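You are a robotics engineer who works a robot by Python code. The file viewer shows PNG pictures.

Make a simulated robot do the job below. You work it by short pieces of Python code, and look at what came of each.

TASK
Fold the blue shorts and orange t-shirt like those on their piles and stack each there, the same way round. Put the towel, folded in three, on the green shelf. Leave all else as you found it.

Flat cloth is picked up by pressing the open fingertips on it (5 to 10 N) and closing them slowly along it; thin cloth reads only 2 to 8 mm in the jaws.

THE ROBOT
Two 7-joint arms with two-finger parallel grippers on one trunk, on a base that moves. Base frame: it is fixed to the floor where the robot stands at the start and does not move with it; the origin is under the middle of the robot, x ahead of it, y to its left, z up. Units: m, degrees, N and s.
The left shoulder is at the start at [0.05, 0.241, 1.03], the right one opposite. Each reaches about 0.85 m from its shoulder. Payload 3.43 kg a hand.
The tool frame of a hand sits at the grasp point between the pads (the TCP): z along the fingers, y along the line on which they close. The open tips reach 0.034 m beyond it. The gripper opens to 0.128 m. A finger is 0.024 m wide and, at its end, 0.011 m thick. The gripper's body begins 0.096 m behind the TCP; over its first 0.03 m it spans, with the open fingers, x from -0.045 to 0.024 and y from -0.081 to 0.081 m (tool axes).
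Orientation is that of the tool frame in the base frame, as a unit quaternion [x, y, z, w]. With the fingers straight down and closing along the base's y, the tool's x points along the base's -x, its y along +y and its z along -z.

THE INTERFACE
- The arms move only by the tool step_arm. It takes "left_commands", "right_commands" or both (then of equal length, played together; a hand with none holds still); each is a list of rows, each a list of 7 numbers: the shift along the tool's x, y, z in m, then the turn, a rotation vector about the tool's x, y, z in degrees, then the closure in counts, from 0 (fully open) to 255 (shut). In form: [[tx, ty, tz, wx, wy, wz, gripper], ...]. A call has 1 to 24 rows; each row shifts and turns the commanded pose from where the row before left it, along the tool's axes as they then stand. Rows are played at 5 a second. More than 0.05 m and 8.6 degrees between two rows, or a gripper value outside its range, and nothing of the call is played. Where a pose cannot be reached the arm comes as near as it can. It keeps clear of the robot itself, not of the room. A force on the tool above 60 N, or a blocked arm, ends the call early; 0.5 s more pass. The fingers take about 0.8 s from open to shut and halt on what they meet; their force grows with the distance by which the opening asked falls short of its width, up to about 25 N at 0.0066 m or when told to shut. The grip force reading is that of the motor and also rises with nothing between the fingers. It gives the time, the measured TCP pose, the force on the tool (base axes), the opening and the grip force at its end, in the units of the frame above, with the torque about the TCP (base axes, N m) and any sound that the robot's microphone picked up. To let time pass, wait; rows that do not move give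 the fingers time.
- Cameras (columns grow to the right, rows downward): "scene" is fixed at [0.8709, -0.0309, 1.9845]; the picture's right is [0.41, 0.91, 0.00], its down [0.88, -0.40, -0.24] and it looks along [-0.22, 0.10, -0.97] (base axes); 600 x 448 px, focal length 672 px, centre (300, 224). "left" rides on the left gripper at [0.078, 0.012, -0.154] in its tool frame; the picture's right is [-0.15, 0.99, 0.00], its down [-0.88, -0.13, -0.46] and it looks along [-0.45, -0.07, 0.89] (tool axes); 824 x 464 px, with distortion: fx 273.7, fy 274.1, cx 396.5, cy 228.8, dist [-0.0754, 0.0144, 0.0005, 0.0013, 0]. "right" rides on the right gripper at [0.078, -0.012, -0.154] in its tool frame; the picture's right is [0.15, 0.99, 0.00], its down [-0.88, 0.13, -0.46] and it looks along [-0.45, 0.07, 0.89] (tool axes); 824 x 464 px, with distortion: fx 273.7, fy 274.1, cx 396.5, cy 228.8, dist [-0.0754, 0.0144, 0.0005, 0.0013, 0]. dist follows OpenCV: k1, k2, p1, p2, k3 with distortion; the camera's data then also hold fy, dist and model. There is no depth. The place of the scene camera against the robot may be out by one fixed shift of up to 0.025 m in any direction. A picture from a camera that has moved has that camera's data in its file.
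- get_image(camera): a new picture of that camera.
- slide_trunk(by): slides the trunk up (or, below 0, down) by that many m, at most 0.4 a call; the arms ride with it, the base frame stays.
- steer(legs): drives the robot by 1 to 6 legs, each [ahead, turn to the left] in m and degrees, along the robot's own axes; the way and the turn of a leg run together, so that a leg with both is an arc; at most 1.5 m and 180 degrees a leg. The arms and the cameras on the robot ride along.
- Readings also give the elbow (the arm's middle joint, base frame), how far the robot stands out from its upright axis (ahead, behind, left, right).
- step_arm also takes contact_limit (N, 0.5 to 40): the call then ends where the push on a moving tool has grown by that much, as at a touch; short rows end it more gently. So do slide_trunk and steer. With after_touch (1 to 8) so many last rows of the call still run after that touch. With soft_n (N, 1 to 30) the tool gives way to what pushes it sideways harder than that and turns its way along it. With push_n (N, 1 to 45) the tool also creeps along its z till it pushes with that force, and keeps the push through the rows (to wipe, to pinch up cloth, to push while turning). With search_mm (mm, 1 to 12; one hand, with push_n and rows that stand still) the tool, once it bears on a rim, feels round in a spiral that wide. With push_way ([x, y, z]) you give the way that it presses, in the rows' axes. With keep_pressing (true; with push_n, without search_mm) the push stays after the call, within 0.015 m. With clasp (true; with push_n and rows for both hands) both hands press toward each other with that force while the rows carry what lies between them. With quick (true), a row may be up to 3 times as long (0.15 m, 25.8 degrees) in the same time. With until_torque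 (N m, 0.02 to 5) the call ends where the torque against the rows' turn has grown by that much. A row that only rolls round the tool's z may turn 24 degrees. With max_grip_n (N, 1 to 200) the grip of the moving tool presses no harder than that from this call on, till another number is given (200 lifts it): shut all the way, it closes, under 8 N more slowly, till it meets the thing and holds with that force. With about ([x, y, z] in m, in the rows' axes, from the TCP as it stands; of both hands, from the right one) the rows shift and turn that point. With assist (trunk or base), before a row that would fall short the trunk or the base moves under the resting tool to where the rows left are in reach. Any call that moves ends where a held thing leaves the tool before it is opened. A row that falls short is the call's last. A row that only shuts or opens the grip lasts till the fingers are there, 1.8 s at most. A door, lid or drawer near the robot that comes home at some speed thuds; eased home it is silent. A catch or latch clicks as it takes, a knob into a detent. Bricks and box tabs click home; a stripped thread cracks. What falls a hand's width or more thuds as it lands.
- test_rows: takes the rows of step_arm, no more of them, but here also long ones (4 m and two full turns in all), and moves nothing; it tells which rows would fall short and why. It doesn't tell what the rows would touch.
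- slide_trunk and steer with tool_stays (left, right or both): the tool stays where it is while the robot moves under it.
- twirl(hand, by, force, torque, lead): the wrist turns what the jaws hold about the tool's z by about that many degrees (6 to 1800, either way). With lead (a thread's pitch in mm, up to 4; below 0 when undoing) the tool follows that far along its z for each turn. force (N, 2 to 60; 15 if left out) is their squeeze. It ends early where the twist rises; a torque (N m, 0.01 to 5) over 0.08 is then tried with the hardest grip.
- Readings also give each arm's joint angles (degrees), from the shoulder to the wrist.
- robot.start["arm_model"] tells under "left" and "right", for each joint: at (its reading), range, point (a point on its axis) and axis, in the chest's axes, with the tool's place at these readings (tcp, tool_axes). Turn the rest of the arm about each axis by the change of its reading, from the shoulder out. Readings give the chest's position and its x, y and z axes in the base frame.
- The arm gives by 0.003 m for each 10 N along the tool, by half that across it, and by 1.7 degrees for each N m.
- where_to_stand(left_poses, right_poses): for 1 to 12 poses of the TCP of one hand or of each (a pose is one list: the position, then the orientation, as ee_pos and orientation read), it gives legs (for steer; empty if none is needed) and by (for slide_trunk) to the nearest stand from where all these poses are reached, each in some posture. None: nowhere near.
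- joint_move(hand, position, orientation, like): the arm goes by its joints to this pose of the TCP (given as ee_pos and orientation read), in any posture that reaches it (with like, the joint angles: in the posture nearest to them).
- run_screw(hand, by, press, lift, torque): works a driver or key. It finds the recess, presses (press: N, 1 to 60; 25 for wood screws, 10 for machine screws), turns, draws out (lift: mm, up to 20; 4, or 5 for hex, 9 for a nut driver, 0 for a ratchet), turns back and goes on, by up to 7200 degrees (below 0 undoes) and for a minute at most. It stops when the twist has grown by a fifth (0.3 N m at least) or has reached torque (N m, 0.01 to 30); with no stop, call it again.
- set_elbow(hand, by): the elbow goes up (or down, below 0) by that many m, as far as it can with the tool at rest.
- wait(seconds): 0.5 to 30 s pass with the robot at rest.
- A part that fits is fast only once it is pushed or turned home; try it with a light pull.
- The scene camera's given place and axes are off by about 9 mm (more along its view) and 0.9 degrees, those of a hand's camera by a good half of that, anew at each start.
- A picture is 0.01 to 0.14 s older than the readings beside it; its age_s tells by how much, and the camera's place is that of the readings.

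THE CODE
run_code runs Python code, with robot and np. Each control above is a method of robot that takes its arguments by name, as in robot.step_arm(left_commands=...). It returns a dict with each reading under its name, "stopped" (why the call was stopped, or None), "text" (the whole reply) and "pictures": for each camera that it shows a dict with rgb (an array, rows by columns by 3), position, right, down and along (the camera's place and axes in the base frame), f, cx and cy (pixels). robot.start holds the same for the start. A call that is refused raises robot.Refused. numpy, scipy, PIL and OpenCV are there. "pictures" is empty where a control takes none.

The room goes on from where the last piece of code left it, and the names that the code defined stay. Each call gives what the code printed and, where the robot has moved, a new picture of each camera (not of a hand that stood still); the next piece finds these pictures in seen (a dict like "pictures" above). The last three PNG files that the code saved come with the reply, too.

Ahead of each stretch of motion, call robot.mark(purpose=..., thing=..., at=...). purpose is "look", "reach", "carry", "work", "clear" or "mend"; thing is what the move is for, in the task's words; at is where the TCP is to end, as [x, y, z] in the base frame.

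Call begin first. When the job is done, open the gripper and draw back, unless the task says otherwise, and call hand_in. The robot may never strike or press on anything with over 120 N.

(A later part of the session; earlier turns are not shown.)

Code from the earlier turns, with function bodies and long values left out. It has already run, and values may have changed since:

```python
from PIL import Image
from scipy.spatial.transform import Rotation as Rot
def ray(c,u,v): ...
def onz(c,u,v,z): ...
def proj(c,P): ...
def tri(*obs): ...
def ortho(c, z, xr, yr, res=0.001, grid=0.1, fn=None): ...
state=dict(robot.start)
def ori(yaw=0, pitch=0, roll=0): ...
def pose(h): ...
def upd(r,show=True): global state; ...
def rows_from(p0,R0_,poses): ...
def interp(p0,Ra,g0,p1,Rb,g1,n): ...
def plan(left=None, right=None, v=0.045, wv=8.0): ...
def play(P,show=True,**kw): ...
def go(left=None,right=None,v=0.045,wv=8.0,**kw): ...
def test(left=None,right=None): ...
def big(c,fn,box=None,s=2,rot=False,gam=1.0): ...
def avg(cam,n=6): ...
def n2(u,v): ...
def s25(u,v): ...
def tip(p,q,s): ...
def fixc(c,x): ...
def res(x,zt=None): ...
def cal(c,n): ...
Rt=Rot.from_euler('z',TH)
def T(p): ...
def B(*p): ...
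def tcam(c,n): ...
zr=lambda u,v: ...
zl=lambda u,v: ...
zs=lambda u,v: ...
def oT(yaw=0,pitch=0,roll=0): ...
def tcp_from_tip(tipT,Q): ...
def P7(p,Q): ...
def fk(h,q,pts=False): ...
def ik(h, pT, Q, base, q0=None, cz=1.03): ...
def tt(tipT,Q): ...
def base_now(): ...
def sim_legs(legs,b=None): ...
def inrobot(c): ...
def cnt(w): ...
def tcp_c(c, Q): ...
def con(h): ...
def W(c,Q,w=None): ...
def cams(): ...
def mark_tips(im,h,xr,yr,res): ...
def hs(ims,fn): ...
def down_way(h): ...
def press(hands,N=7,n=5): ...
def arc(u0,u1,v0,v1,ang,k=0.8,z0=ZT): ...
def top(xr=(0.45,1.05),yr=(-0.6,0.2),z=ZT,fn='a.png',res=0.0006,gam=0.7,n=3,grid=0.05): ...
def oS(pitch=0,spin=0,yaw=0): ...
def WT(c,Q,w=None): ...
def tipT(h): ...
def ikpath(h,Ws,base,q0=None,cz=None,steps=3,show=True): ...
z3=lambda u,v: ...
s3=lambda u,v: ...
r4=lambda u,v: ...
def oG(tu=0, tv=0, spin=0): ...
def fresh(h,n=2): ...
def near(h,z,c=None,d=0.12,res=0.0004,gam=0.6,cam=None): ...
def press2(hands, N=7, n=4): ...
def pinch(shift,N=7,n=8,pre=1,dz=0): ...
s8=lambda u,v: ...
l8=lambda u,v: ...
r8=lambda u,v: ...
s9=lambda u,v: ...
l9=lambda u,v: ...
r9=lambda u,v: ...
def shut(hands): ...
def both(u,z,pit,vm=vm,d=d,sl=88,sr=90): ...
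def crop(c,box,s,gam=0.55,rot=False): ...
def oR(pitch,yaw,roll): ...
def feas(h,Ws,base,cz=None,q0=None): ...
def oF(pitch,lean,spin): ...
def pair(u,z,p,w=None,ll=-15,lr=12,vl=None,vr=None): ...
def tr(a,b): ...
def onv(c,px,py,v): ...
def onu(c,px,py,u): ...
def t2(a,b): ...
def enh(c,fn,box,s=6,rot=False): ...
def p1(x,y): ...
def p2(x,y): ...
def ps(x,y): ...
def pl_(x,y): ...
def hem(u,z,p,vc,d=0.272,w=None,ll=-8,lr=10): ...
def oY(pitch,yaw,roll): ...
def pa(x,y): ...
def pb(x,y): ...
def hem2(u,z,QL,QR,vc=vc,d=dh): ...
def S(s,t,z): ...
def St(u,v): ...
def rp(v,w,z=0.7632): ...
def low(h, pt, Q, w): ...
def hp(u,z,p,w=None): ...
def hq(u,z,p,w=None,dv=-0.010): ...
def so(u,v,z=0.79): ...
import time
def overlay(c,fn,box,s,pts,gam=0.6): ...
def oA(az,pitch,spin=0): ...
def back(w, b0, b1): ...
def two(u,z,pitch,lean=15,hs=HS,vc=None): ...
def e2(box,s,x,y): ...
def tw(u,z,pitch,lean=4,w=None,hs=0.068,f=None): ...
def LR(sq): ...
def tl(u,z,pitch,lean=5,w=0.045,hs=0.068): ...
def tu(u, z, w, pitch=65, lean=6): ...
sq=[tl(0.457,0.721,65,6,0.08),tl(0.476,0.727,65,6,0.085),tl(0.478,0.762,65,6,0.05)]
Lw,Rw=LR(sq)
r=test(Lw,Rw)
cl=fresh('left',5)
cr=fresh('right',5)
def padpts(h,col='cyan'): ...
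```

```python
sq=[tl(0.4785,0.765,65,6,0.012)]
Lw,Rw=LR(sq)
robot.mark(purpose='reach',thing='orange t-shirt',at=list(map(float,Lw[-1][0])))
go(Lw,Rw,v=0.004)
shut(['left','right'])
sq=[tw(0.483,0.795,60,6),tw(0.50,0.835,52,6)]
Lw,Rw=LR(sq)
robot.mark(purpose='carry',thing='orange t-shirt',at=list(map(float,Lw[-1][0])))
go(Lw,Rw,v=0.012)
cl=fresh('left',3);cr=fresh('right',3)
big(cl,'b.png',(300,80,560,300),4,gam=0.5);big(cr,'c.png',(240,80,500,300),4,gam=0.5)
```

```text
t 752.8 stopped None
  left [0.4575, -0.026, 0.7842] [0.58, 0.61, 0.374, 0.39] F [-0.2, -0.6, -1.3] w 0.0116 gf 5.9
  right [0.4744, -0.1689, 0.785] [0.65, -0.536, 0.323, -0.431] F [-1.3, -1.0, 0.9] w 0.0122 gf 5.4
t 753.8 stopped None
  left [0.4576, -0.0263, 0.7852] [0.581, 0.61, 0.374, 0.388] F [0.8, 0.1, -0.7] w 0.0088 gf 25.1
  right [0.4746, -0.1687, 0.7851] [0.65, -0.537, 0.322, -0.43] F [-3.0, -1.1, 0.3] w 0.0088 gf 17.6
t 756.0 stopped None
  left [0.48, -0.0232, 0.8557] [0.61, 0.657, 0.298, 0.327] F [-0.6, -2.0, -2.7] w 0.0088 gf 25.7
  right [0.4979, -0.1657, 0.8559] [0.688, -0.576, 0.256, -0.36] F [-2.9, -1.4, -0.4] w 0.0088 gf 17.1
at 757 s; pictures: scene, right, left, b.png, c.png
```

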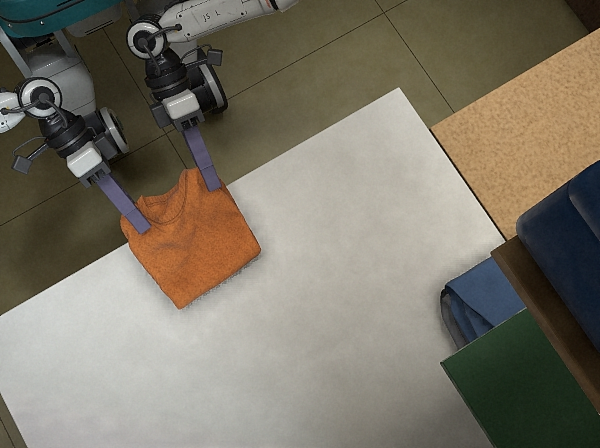

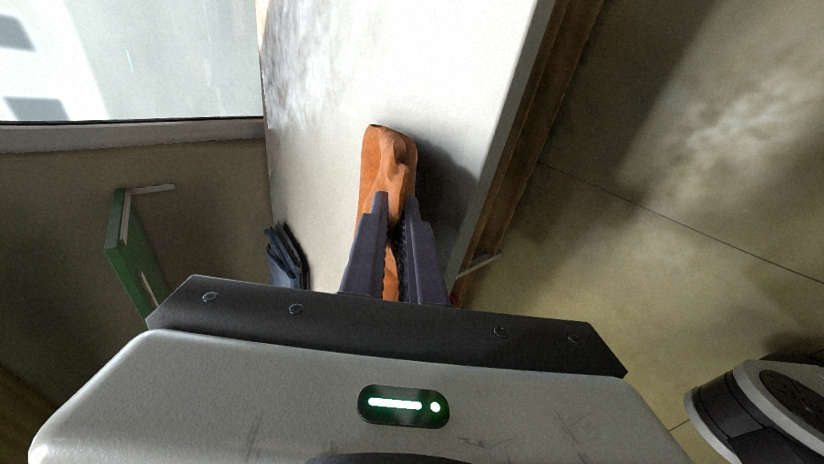

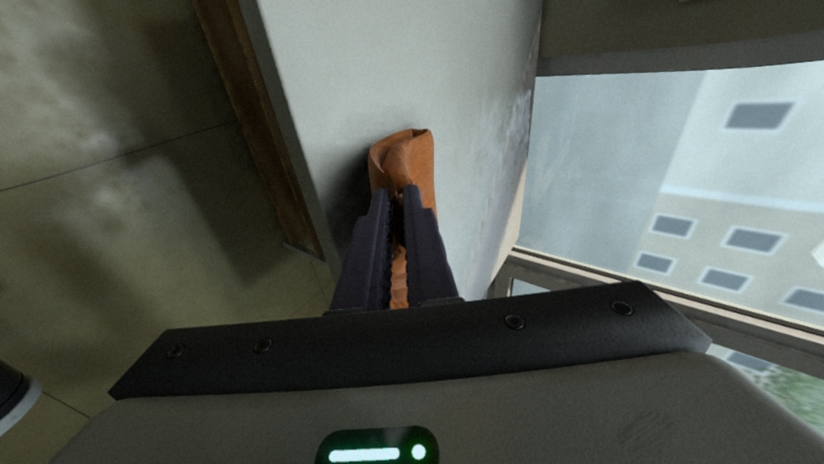

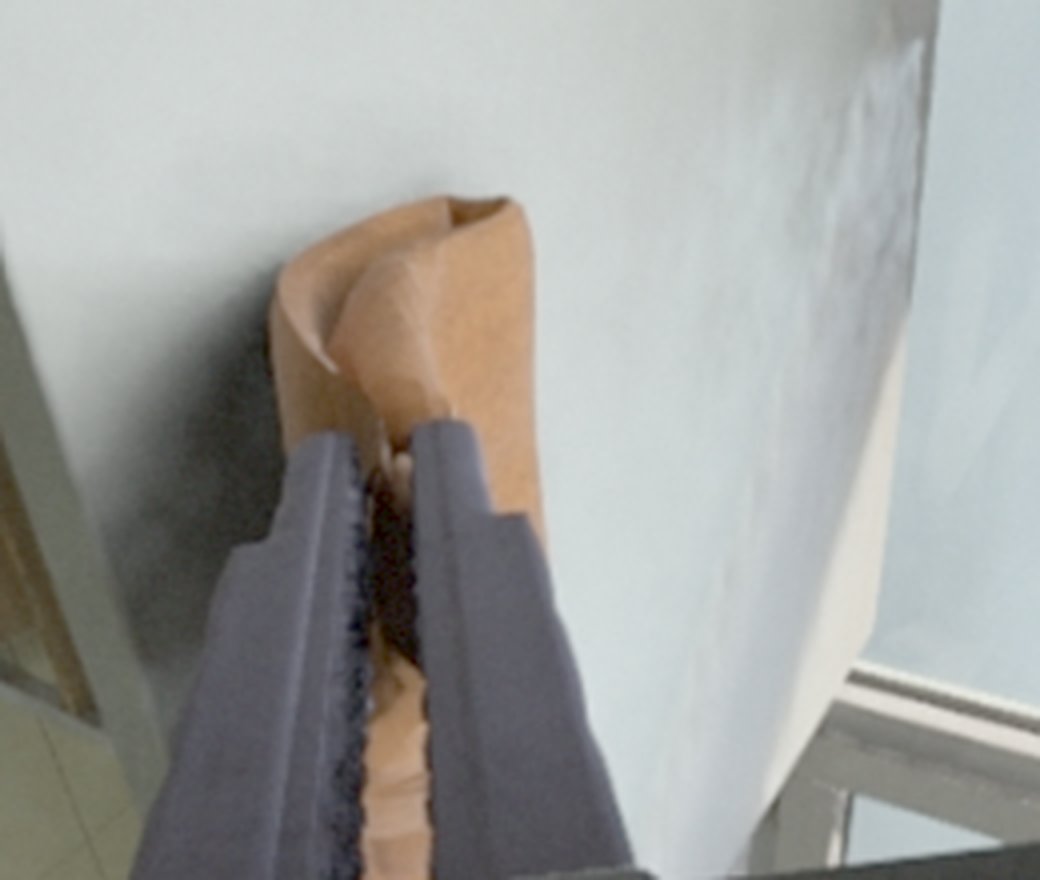

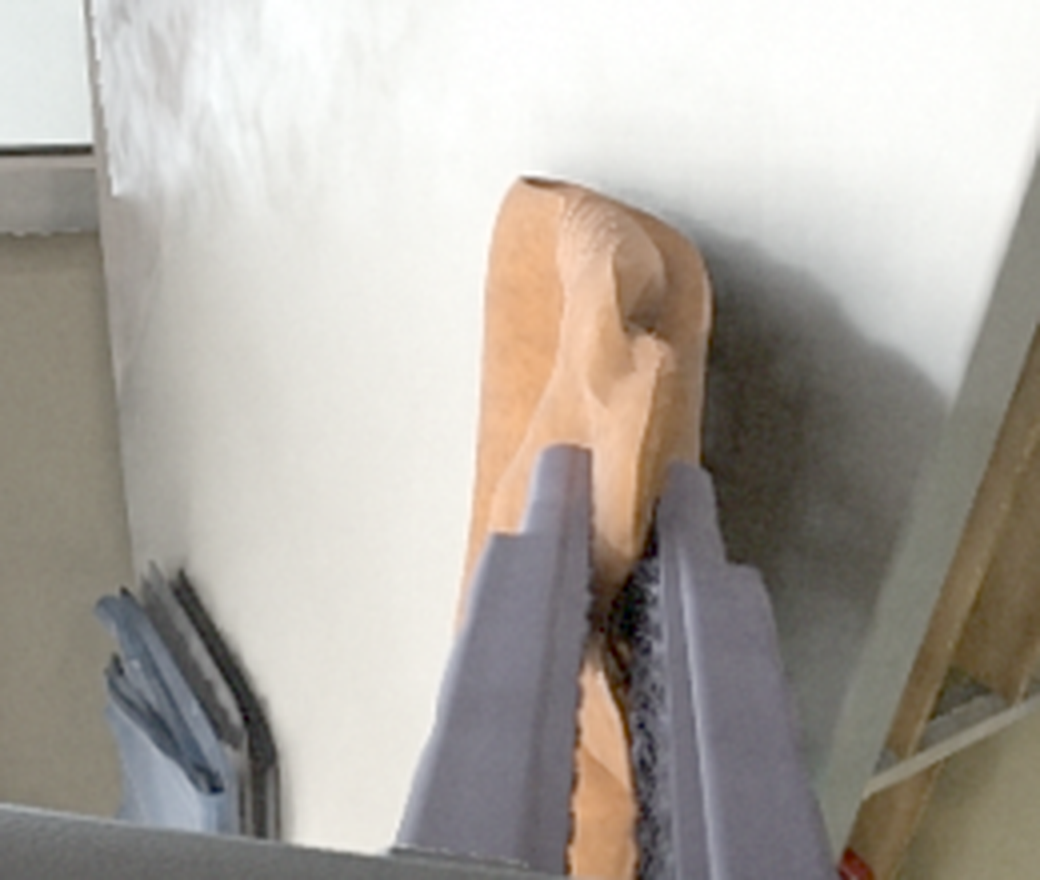

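```python
print([k for k in state.keys() if 'left' not in k[:5] and 'right' not in k[:6]])
for k in state:
    if 'stand' in k or 'elbow' in k: print(k,state[k])
def pcam(h,tcp,q):
    # camera from a logged TCP pose, using today's mounting
    c=fresh(h,1);p,Q=pose(h);R=Rt.inv()*Q;R2=Rt.inv()*Rot.from_quat(q)
    c2=dict(c);c2['position']=T(tcp)+R2.apply(R.inv().apply(np.array(c['position'])-T(p)))
    for k in('right','down','along'): c2[k]=R2.apply(R.inv().apply(c[k]))
    return c2
c1=pcam('right',[0.4394,0.0848,1.0071],[-0.315,0.805,0.129,0.486]);c2=pcam('right',[0.5341,0.1244,0.9654],[-0.466,0.698,0.301,0.453]);c3=pcam('right',[0.4506,0.0161,0.9755],[-0.503,0.688,0.132,0.506])
print('rose',tri((c1,641,308),(c2,513,247)),onv(c1,641,308,1.2),onv(c2,513,247,1.2))
print('lever end',onv(c1,680,312,1.15),onv(c2,540,251,1.15))
print('table corner',onz(c1,626,230,0.762),onz(c2,503,187,0.762),onz(c3,513,252,0.762))
print('door foot',onz(c1,655,56,0),onz(c1,824,5,0),onz(c3,574,122,0),onz(c3,795,158,0))
```

```text
['stopped', 'text', 't', 'trunk travel left (down, up)', 'robot x, y, heading', 'stands out', 'chest position', 'chest axes', 'pictures', 'arm_model', 'stopped in row 18 (right hand)', 'stopped in row 8 (left hand)']
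left_elbow [0.324, 0.265, 1.086]
right_elbow [0.345, -0.495, 1.102]
stands out [0.52, 0.28, 0.42, 0.48]
rose (array([0.5058, 1.2677, 1.0314]), [0.0098, 0.0098]) [0.497 1.2   1.04 ] [0.501 1.2   1.019]
lever end [0.392 1.15  1.023] [0.394 1.15  1.015]
table corner [0.58306031 1.21095343 0.762     ] [0.57873609 1.17958457 0.762     ] [0.57472482 1.17280799 0.762     ]
door foot [0.57029813 1.24668855 0.        ] [0.2035211 1.2667005 0.       ] [0.56708741 1.22689878 0.        ] [-0.22165903  1.2487689   0.        ]
at 758 s; pictures: none, as the robot has not moved
```

```python
print(state['trunk travel left (down, up)'],state['chest position'])
PC=0.952
def tp(u,z,pitch,lean=6,w=None,vc=None,hs=0.068):
    vc=PC if vc is None else vc
    return WT((u,vc+hs,z),oF(pitch,-lean,-90),w),WT((u,vc-hs,z),oF(pitch,lean,90),w)
lay=[tp(0.84,0.985,28),tp(0.80,0.91,38),tp(0.73,0.845,48),tp(0.693,0.818,55)]
for b1 in [(0.26,0.66,20),(0.26,0.70,15),(0.22,0.70,20),(0.28,0.64,28),(0.24,0.74,10)]:
    print('---',b1)
    ikpath('left',[lay[0][0],lay[-1][0]],b1);ikpath('right',[lay[0][1],lay[-1][1]],b1)
```

```text
[-0.298, 0.103] [0.009, -0.1071, 1.1269]
--- (0.26, 0.66, 20)
left [0.824 1.024 1.015] [ 89.  30. -70.  71.  79. -80. -72.] 0.0 0.0 [0.44 1.13 1.13] [0.71 1.05 1.22]
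left [0.665 1.024 0.837] [ 42.  67. -68. 123.  23. -35. -35.] 0.0 0.0 [0.22 1.2  1.03] [0.47 1.05 0.97]
right [0.824 0.88  1.015] [ 96.   2. -81.  68.  65. -92.  -8.] 0.0 0.0 [0.68 0.56 1.16] [0.71 0.86 1.22]
right [0.665 0.88  0.837] [  78.  -10. -109.   95.   30. -105.   36.] 0.0 0.0 [0.64 0.62 1.06] [0.47 0.86 0.97]
--- (0.26, 0.7, 15)
left [0.824 1.024 1.015] [ 90.  36. -73.  81.  79. -80. -62.] 0.0 0.0 [0.46 1.17 1.13] [0.71 1.05 1.22]
left [0.665 1.024 0.837] [ 46.  71. -77. 130.  10. -42. -19.] 0.0 0.0 [0.26 1.25 1.05] [0.47 1.05 0.97]
right [0.824 0.88  1.015] [ 96.   3. -81.  72.  66. -91. -10.] 0.0 0.0 [0.67 0.56 1.16] [0.71 0.86 1.22]
right [0.665 0.88  0.837] [  78.   -9. -110.  101.   28. -105.   36.] 0.0 0.0 [0.64 0.62 1.06] [0.47 0.86 0.97]
--- (0.22, 0.7, 20)
left [0.824 1.024 1.015] [ 90.  19. -70.  60.  76. -79. -72.] 0.0 0.0 [0.44 1.12 1.13] [0.71 1.05 1.22]
left [0.665 1.024 0.837] [ 45.  56. -68. 119.  22. -43. -36.] 0.0 0.0 [0.23 1.22 1.  ] [0.47 1.05 0.97]
right [0.824 0.88  1.015] [ 96.   9. -82.  69.  66. -90. -13.] 0.0 0.0 [0.65 0.57 1.16] [0.71 0.86 1.22]
right [0.665 0.88  0.837] [  78.    0. -108.  102.   26. -103.   33.] 0.0 0.0 [0.63 0.61 1.05] [0.47 0.86 0.97]
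--- (0.28, 0.64, 28)
left [0.824 1.024 1.015] [ 89.  20. -68.  63.  79. -80. -78.] 0.0 0.0 [0.43 1.09 1.13] [0.71 1.05 1.22]
left [0.665 1.024 0.837] [ 42.  60. -65. 118.  35. -35. -52.] 0.0 0.0 [0.2  1.16 1.01] [0.47 1.05 0.97]
right [0.824 0.88  1.015] [ 97.  11. -83.  78.  67. -96.   1.] 0.0 0.0 [0.73 0.56 1.17] [0.71 0.86 1.22]
right [0.665 0.88  0.837] [  79.   -9. -110.   97.   35. -110.   43.] 0.0 0.0 [0.67 0.65 1.06] [0.47 0.86 0.97]
--- (0.24, 0.74, 10)
left [0.824 1.024 1.015] [ 92.  38. -75.  84.  78. -80. -56.] 0.0 0.0 [0.47 1.2  1.14] [0.71 1.05 1.22]
left [0.665 1.024 0.837] [ 50.  69. -83. 133.   4. -50. -10.] 0.0 0.0 [0.3  1.28 1.05] [0.47 1.05 0.97]
right [0.824 0.88  1.015] [ 96.   2. -81.  70.  67. -89. -16.] 0.0 0.0 [0.63 0.57 1.16] [0.71 0.86 1.22]
right [0.665 0.88  0.837] [  77.   -4. -110.  105.   24. -102.   32.] 0.0 0.0 [0.62 0.61 1.05] [0.47 0.86 0.97]
at 758 s; pictures: none, as the robot has not moved
```

```python
lay=[tp(0.825,0.985,46),tp(0.79,0.91,48),tp(0.73,0.845,50),tp(0.693,0.818,52)]
b0=base_now()
for b1 in [(0.22,0.58,30),(0.25,0.55,38),(0.24,0.56,30),(0.26,0.55,25)]:
    print('---',b1)
    ikpath('left',[lay[0][0],lay[-1][0]],b1);ikpath('right',[lay[0][1],lay[-1][1]],b1)
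    Lw,Rw=LR(lay);r=test([back(w,b0,b1) for w in Lw],[back(w,b0,b1) for w in Rw])
```

```text
--- (0.22, 0.58, 30)
left [0.801 1.024 1.008] [ 83.  24. -67.  62.  78. -58. -88.] 0.0 0.0 [0.34 1.05 1.1 ] [0.63 1.05 1.17]
left [0.666 1.024 0.839] [ 56.  50. -70.  96.  60. -34. -75.] 0.0 0.0 [0.19 1.1  1.01] [0.48 1.05 0.98]
right [0.801 0.88  1.008] [ 96.   3. -90.  69.  49. -90.   3.] 0.0 0.0 [0.65 0.56 1.16] [0.63 0.86 1.17]
right [0.666 0.88  0.839] [  79.   -8. -105.   81.   34.  -98.   31.] 0.0 0.0 [0.61 0.6  1.06] [0.48 0.86 0.98]
every row is in reach
--- (0.25, 0.55, 38)
left [0.801 1.024 1.008] [ 83.  14. -62.  52.  79. -60. -99.] 0.0 0.0 [0.34 1.   1.1 ] [0.63 1.05 1.17]
left [0.666 1.024 0.839] [ 54.  42. -64.  89.  70. -38. -92.] 0.0 0.0 [0.18 1.05 0.99] [0.48 1.05 0.98]
right [0.801 0.88  1.008] [ 96.   8. -91.  76.  50. -97.  10.] 0.0 0.0 [0.69 0.56 1.16] [0.63 0.86 1.17]
right [0.666 0.88  0.839] [  79.   -6. -105.   81.   36. -103.   35.] 0.0 0.0 [0.64 0.62 1.06] [0.48 0.86 0.98]
every row is in reach
--- (0.24, 0.56, 30)
left [0.801 1.024 1.008] [ 83.  28. -67.  65.  79. -59. -90.] 0.0 0.0 [0.34 1.05 1.1 ] [0.63 1.05 1.17]
left [0.666 1.024 0.839] [ 56.  54. -70.  98.  65. -32. -79.] 0.0 0.0 [0.19 1.09 1.02] [0.48 1.05 0.98]
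right [0.801 0.88  1.008] [ 96.  -2. -89.  66.  49. -92.   4.] 0.0 0.0 [0.66 0.56 1.16] [0.63 0.86 1.17]
right [0.666 0.88  0.839] [  78.  -13. -105.   76.   34.  -98.   30.] 0.0 0.0 [0.61 0.6  1.06] [0.48 0.86 0.98]
every row is in reach
--- (0.26, 0.55, 25)
left [0.801 1.024 1.008] [ 83.  42. -69.  77.  81. -58. -85.] 0.0 0.0 [0.34 1.07 1.1 ] [0.63 1.05 1.17]
left [0.666 1.024 0.839] [ 55.  67. -74. 104.  65. -26. -75.] 0.0 0.0 [0.19 1.09 1.05] [0.48 1.05 0.98]
right [0.801 0.88  1.008] [ 95. -12. -88.  58.  47. -90.   1.] 0.0 0.0 [0.64 0.56 1.15] [0.63 0.86 1.17]
right [0.666 0.88  0.839] [  63.  -20.  -90.   68.   12. -102.   15.] 0.5 0.1 [0.58 0.57 1.  ] [0.48 0.86 0.98]
right hand would fall short: row 3, 4 (row 3: the arm would meet the robot's body; short by 0.006 m and 0.0 degrees; no clear posture reaches the last pose from here; it does with the tool turned by [9.0, 29.0, 2.0] degrees about the base axes; with assist the robot looks for a place from which the rows are in reach)
at 758 s; pictures: scene
```

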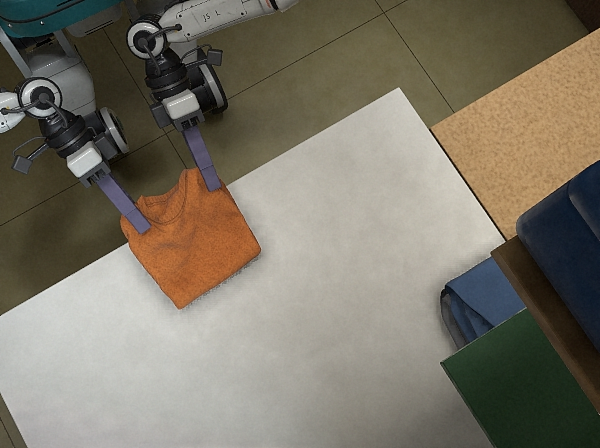

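```python
sq=[tw(0.535,0.90,48,6),tw(0.545,1.0,46,6)]
Lw,Rw=LR(sq)
r=test(Lw,Rw)
if 'every row is in reach' in r['text']:
    robot.mark(purpose='carry',thing='orange t-shirt',at=list(map(float,Lw[-1][0])))
    go(Lw,Rw,v=0.02)
    time.sleep(1)
    cs=tcam(avg('scene',3),'scene');big(cs,'a.png',(80,130,300,330),4.5,gam=0.7)
    cl=fresh('left',2);cr=fresh('right',2)
    big(cl,'b.png',(240,60,560,300),3,gam=0.5);big(cr,'c.png',(260,60,580,300),3,gam=0.5)
    print(state['left_elbow'],state['right_elbow'],state['stands out'])
legs=[[0.08,80],[0.47,0],[0.2,-41.5]]
for k in range(1,4): print(sim_legs(legs[:k]))
```

```text
every row is in reach
t 760.9 stopped None
  left [0.527, -0.0171, 1.023] [0.624, 0.676, 0.259, 0.294] F [-0.5, -1.4, -1.5] w 0.0088 gf 24.8
  right [0.5449, -0.1596, 1.0226] [0.701, -0.595, 0.221, -0.324] F [-1.6, -1.8, -1.2] w 0.0088 gf 16.6
[0.311, 0.284, 1.188] [0.33, -0.501, 1.208] [0.57, 0.28, 0.43, 0.47]
[ 5.20e-02 -6.50e-02  7.66e+01]
[ 0.161  0.392 76.6  ]
[ 0.271  0.554 35.1  ]
at 761 s; pictures: scene, right, left, a.png, b.png, c.png
```

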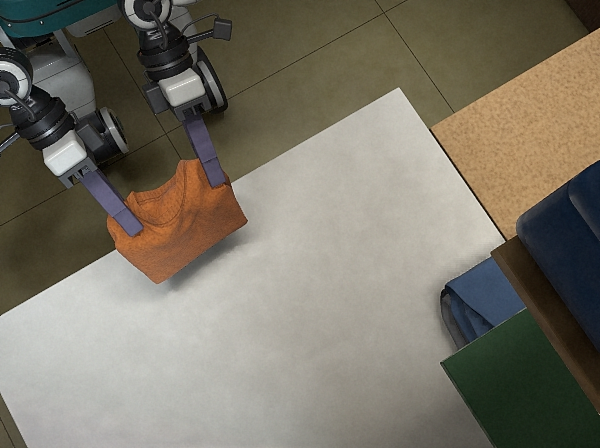

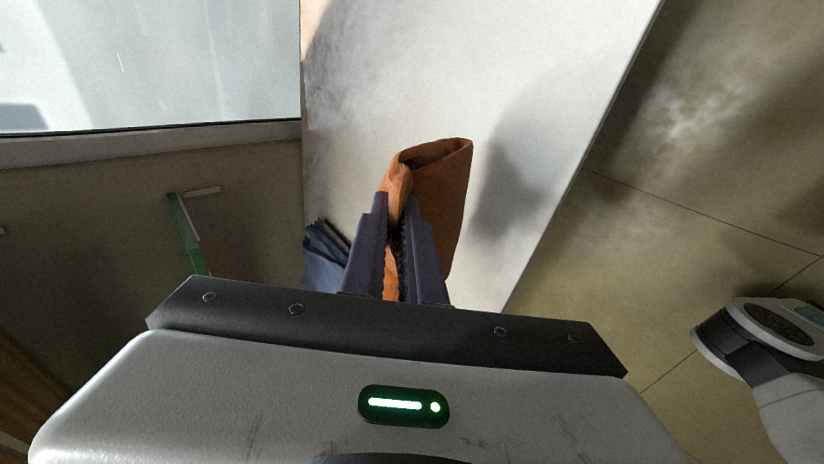

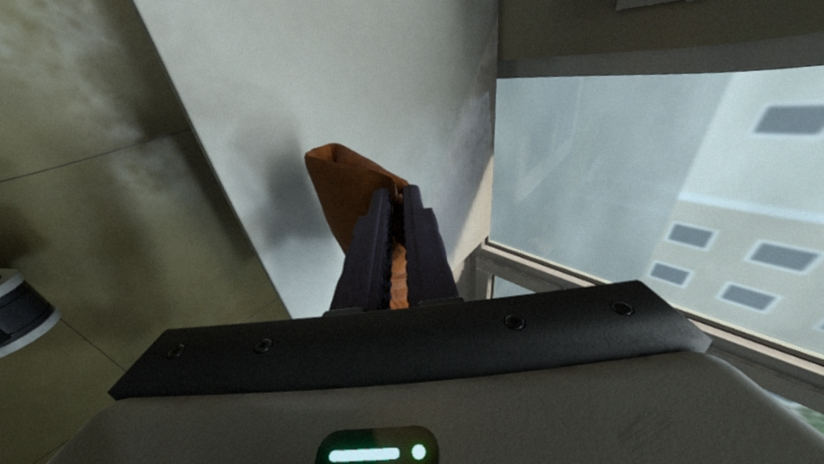

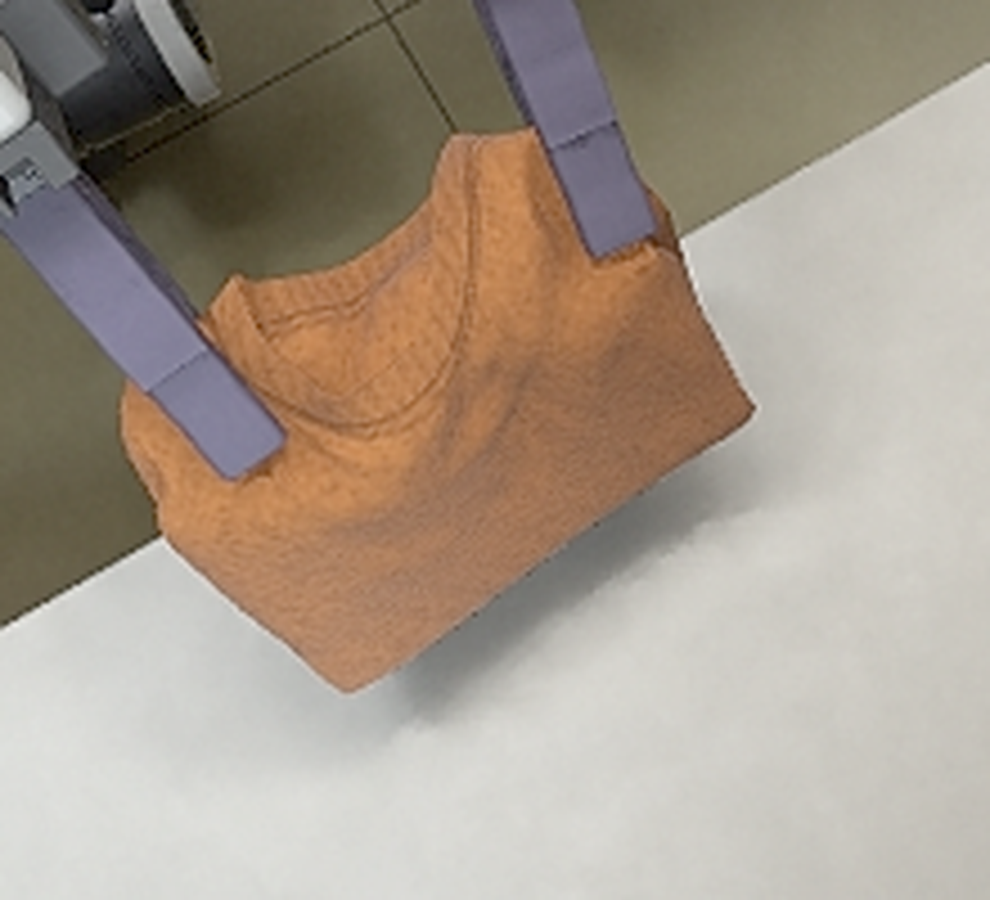

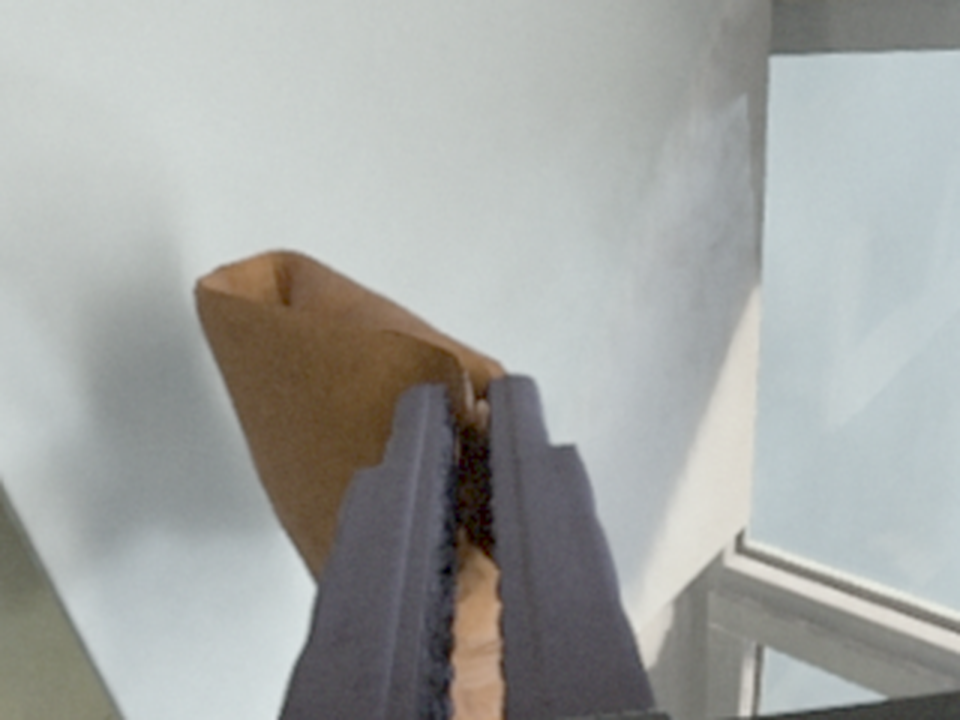

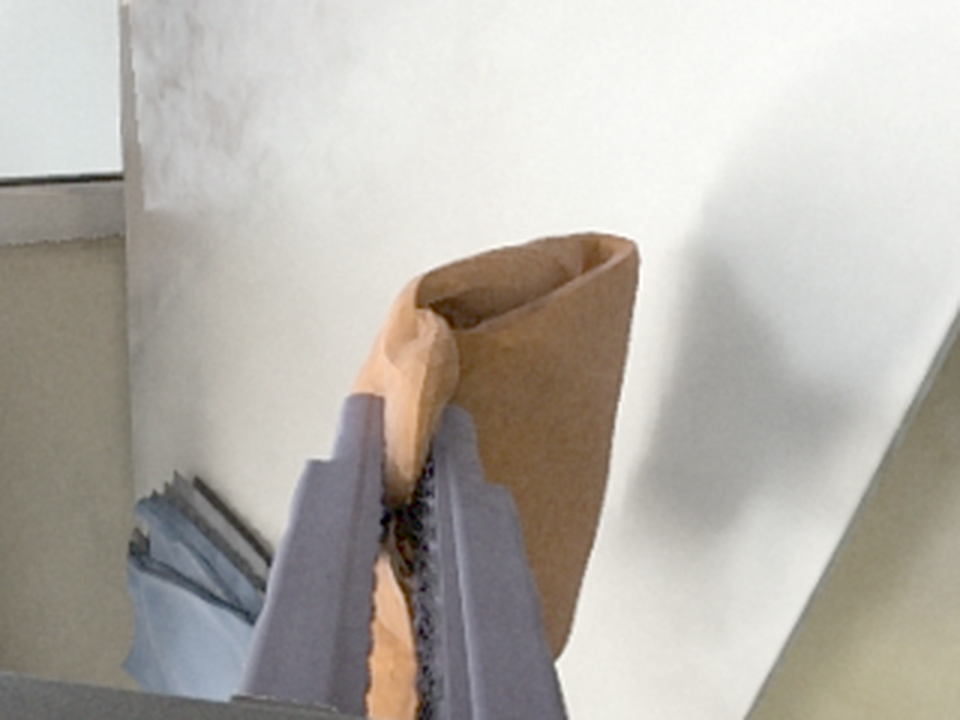

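```python
legs=[[0.08,83.5],[0.45,0],[0.2,-45]]
for k in range(1,4): print(sim_legs(legs[:k]))
robot.mark(purpose='carry',thing='orange t-shirt',at=list(map(float,lay[-1][0][0])))
upd(robot.steer(legs=legs[:2]));print(base_now(),tipT('left'),tipT('right'),T(state['left_elbow']))
```

```text
[ 5.00e-02 -6.40e-02  8.01e+01]
[ 0.128  0.38  80.1  ]
[ 0.232  0.544 35.1  ]
t 767.9 stopped None
  left [0.0281, 0.9249, 1.0224] [0.003, 0.92, 0.39, 0.041] F [-0.1, -0.6, -1.3] w 0.0085 gf 25.3
  right [0.1717, 0.9307, 1.0221] [0.92, 0.037, -0.055, -0.386] F [2.2, -0.1, -2.0] w 0.0088 gf 16.5
(np.float64(0.12), np.float64(0.386), 81.4) [0.1469 0.9384 0.9989] [0.283  0.927  0.9984] [-0.19860029  0.76611678  1.188     ]
at 768 s; pictures: scene, right, left
```

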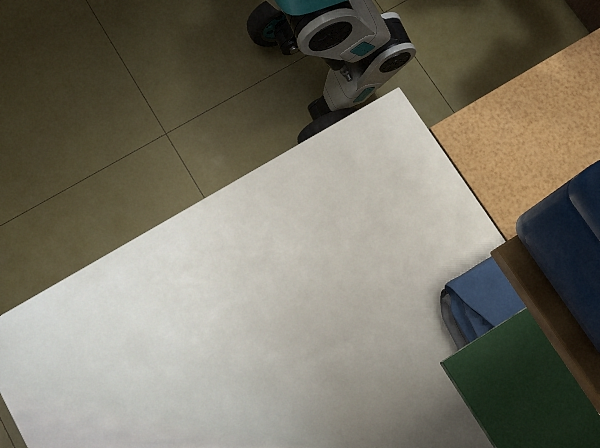

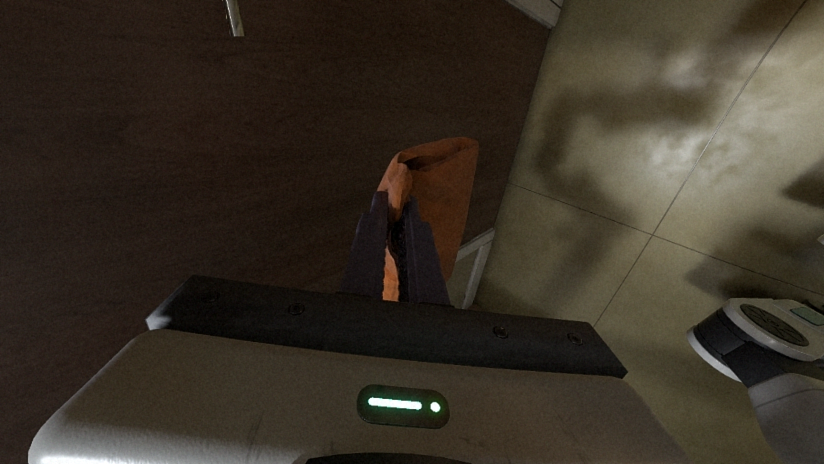

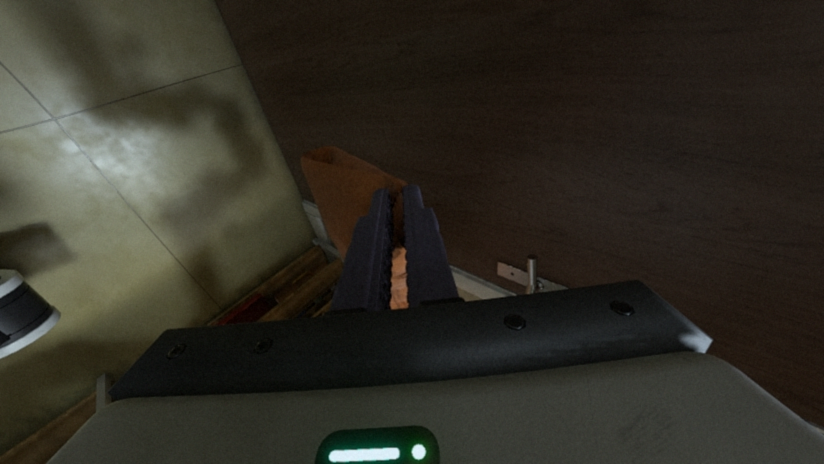

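```python
cl=fresh('left',1);cr=fresh('right',1);print('lever tip',tri((cr,238,36),(cl,532,258)))
legs=[[0.205,-46.4]];print(sim_legs(legs))
upd(robot.steer(legs=legs));print(base_now(),tipT('left'),tipT('right'),T(state['left_elbow']))
time.sleep(1.0)
cl=fresh('left',3);cr=fresh('right',3)
big(cl,'b.png',None,1.5,gam=0.6);big(cr,'c.png',None,1.5,gam=0.6)
```

```text
lever tip (array([0.405 , 1.1904, 1.0119]), [0.002, 0.002])
[ 0.225  0.556 35.   ]
t 772.4 stopped None
  left [0.5008, 0.978, 1.0228] [0.364, 0.845, 0.341, 0.193] F [0.2, -0.6, -1.4] w 0.0085 gf 24.6
  right [0.6054, 0.8791, 1.0224] [0.861, -0.326, 0.1, -0.376] F [0.0, -2.7, 0.7] w 0.0088 gf 16.4
(np.float64(0.227), np.float64(0.561), 35.5) [0.6381 0.9216 0.9992] [0.7251 0.8162 0.9987] [0.27392143 1.05135391 1.187     ]
at 774 s; pictures: scene, right, left, b.png, c.png
```

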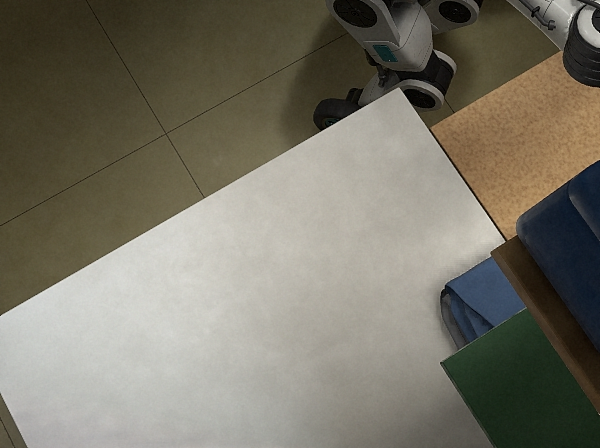

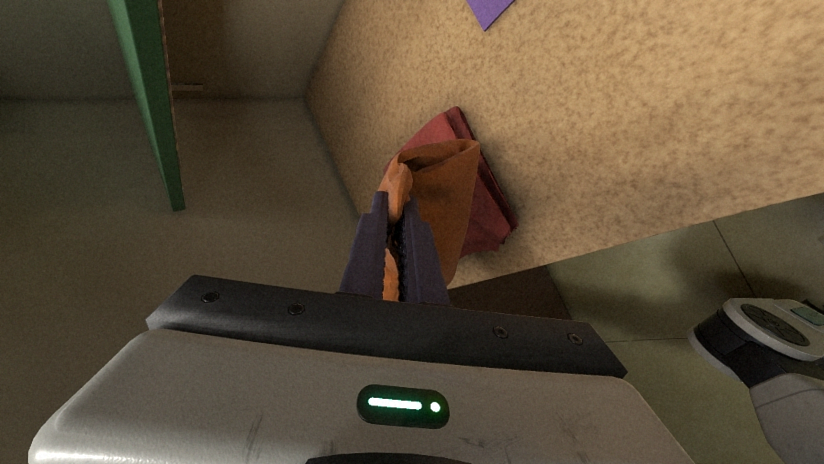

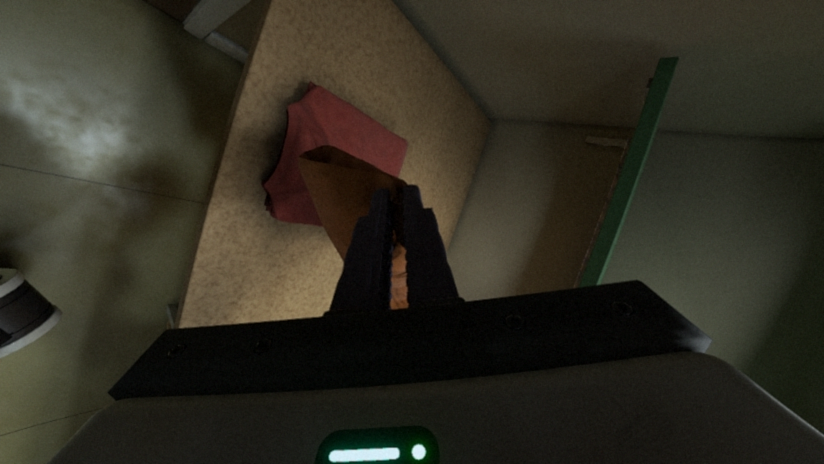

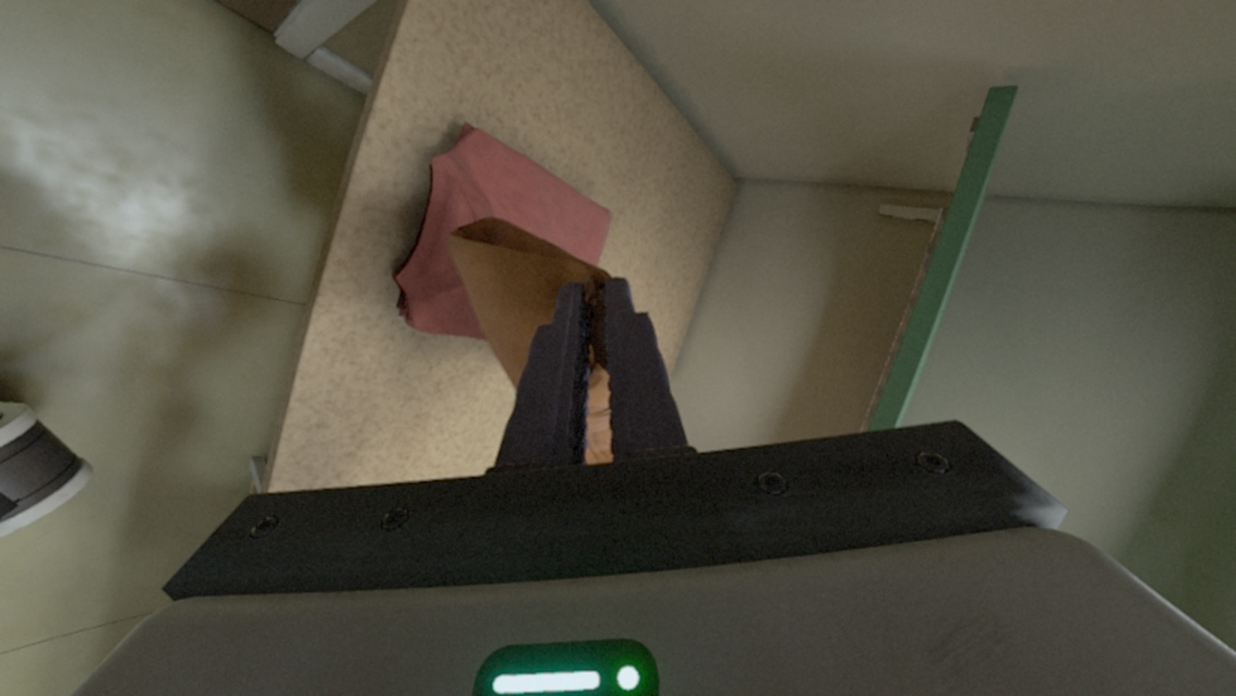

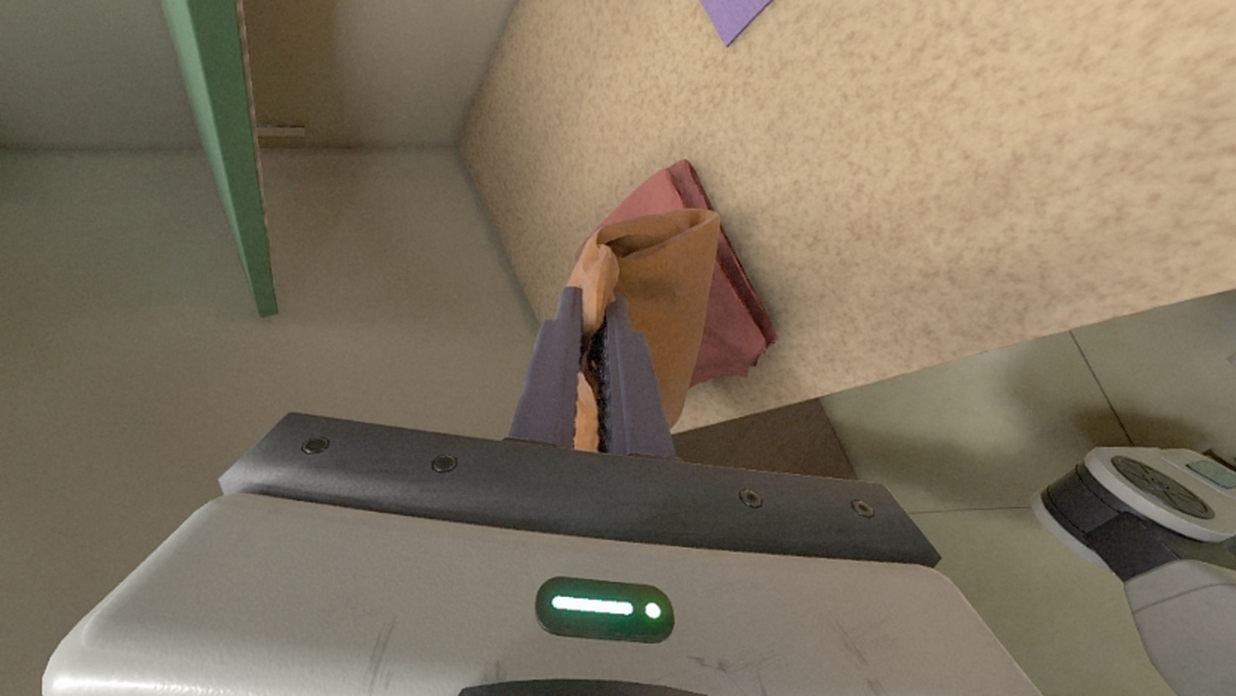

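```python
for c,fn in((cl,'a.png'),(cr,'b.png')):
    im=ortho(c,0.795,(0.56,0.94),(0.78,1.12),res=0.0004,grid=0.05);Image.fromarray((255*(im/255.)**0.5).astype(np.uint8)).save(fn)
print('neck R',tri((cl,263.5,185),(cr,498,249)))
print('shoulder R',tri((cl,273,217),(cr,511,231)))
# crease corners in the hanging packet
print(tri((cl,300,158),(cr,447,288)))
```

```text
neck R (array([0.6341, 0.8921, 0.7752]), [0.0003, 0.0003])
shoulder R (array([0.6532, 0.8552, 0.7842]), [0.0009, 0.0009])
(array([0.6216, 0.9342, 0.8661]), [0.0016, 0.0016])
at 774 s; pictures: a.png, b.png
```

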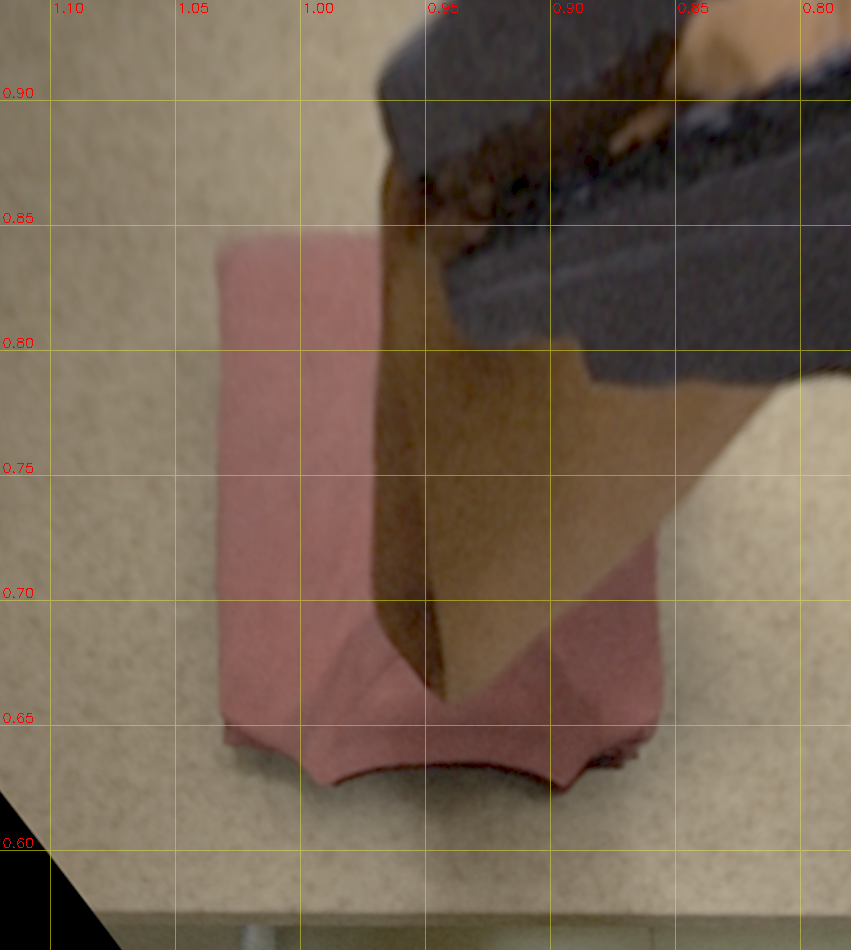

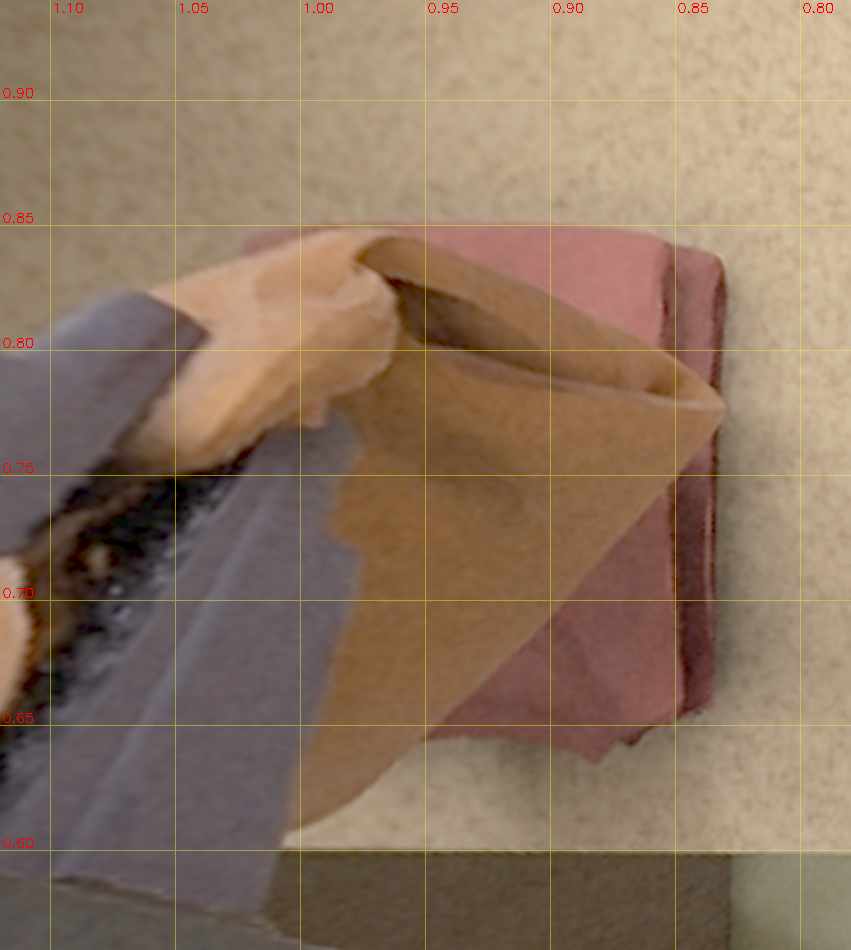

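```python
PC=0.949
def mid2(c,az,pitch,hs=0.068,lean=6):
    R=Rot.from_euler('z',az,degrees=True);o=R.apply([0,hs,0])
    return WT(np.array(c)+o,R*oF(pitch,-lean,-90)),WT(np.array(c)-o,R*oF(pitch,lean,90))
sq=[mid2((0.765,0.912,0.995),19,46),tp(0.845,0.975,46)]
lay=[tp(0.83,0.937,46),tp(0.785,0.90,48),tp(0.74,0.862,50),tp(0.708,0.835,52),tp(0.692,0.820,54)]
Lw,Rw=LR(sq+lay)
r=test(Lw,Rw)
if 'every row is in reach' in r['text']:
    robot.mark(purpose='carry',thing='orange t-shirt',at=list(map(float,Lw[-1][0])))
    go(Lw[:2],Rw[:2],v=0.022,wv=4)
    time.sleep(1.0)
    print(T(state['left_elbow']),T(state['right_elbow']))
    cl=fresh('left',3);cr=fresh('right',3)
    big(cl,'b.png',(150,40,600,330),2.4,gam=0.5);big(cr,'c.png',(250,40,700,330),2.4,gam=0.55)
```

```text
every row is in reach
t 777.5 stopped None
  left [0.6889, 1.113, 0.9987] [0.625, 0.675, 0.259, 0.294] F [-1.3, -0.2, -1.1] w 0.0085 gf 24.6
  right [0.7065, 0.9715, 0.9996] [0.702, -0.593, 0.221, -0.327] F [0.1, -0.7, 0.3] w 0.0088 gf 17.2
[0.35723736 0.99169273 1.13      ] [0.66475102 0.55269348 1.188     ]
at 778 s; pictures: scene, right, left, b.png, c.png
```

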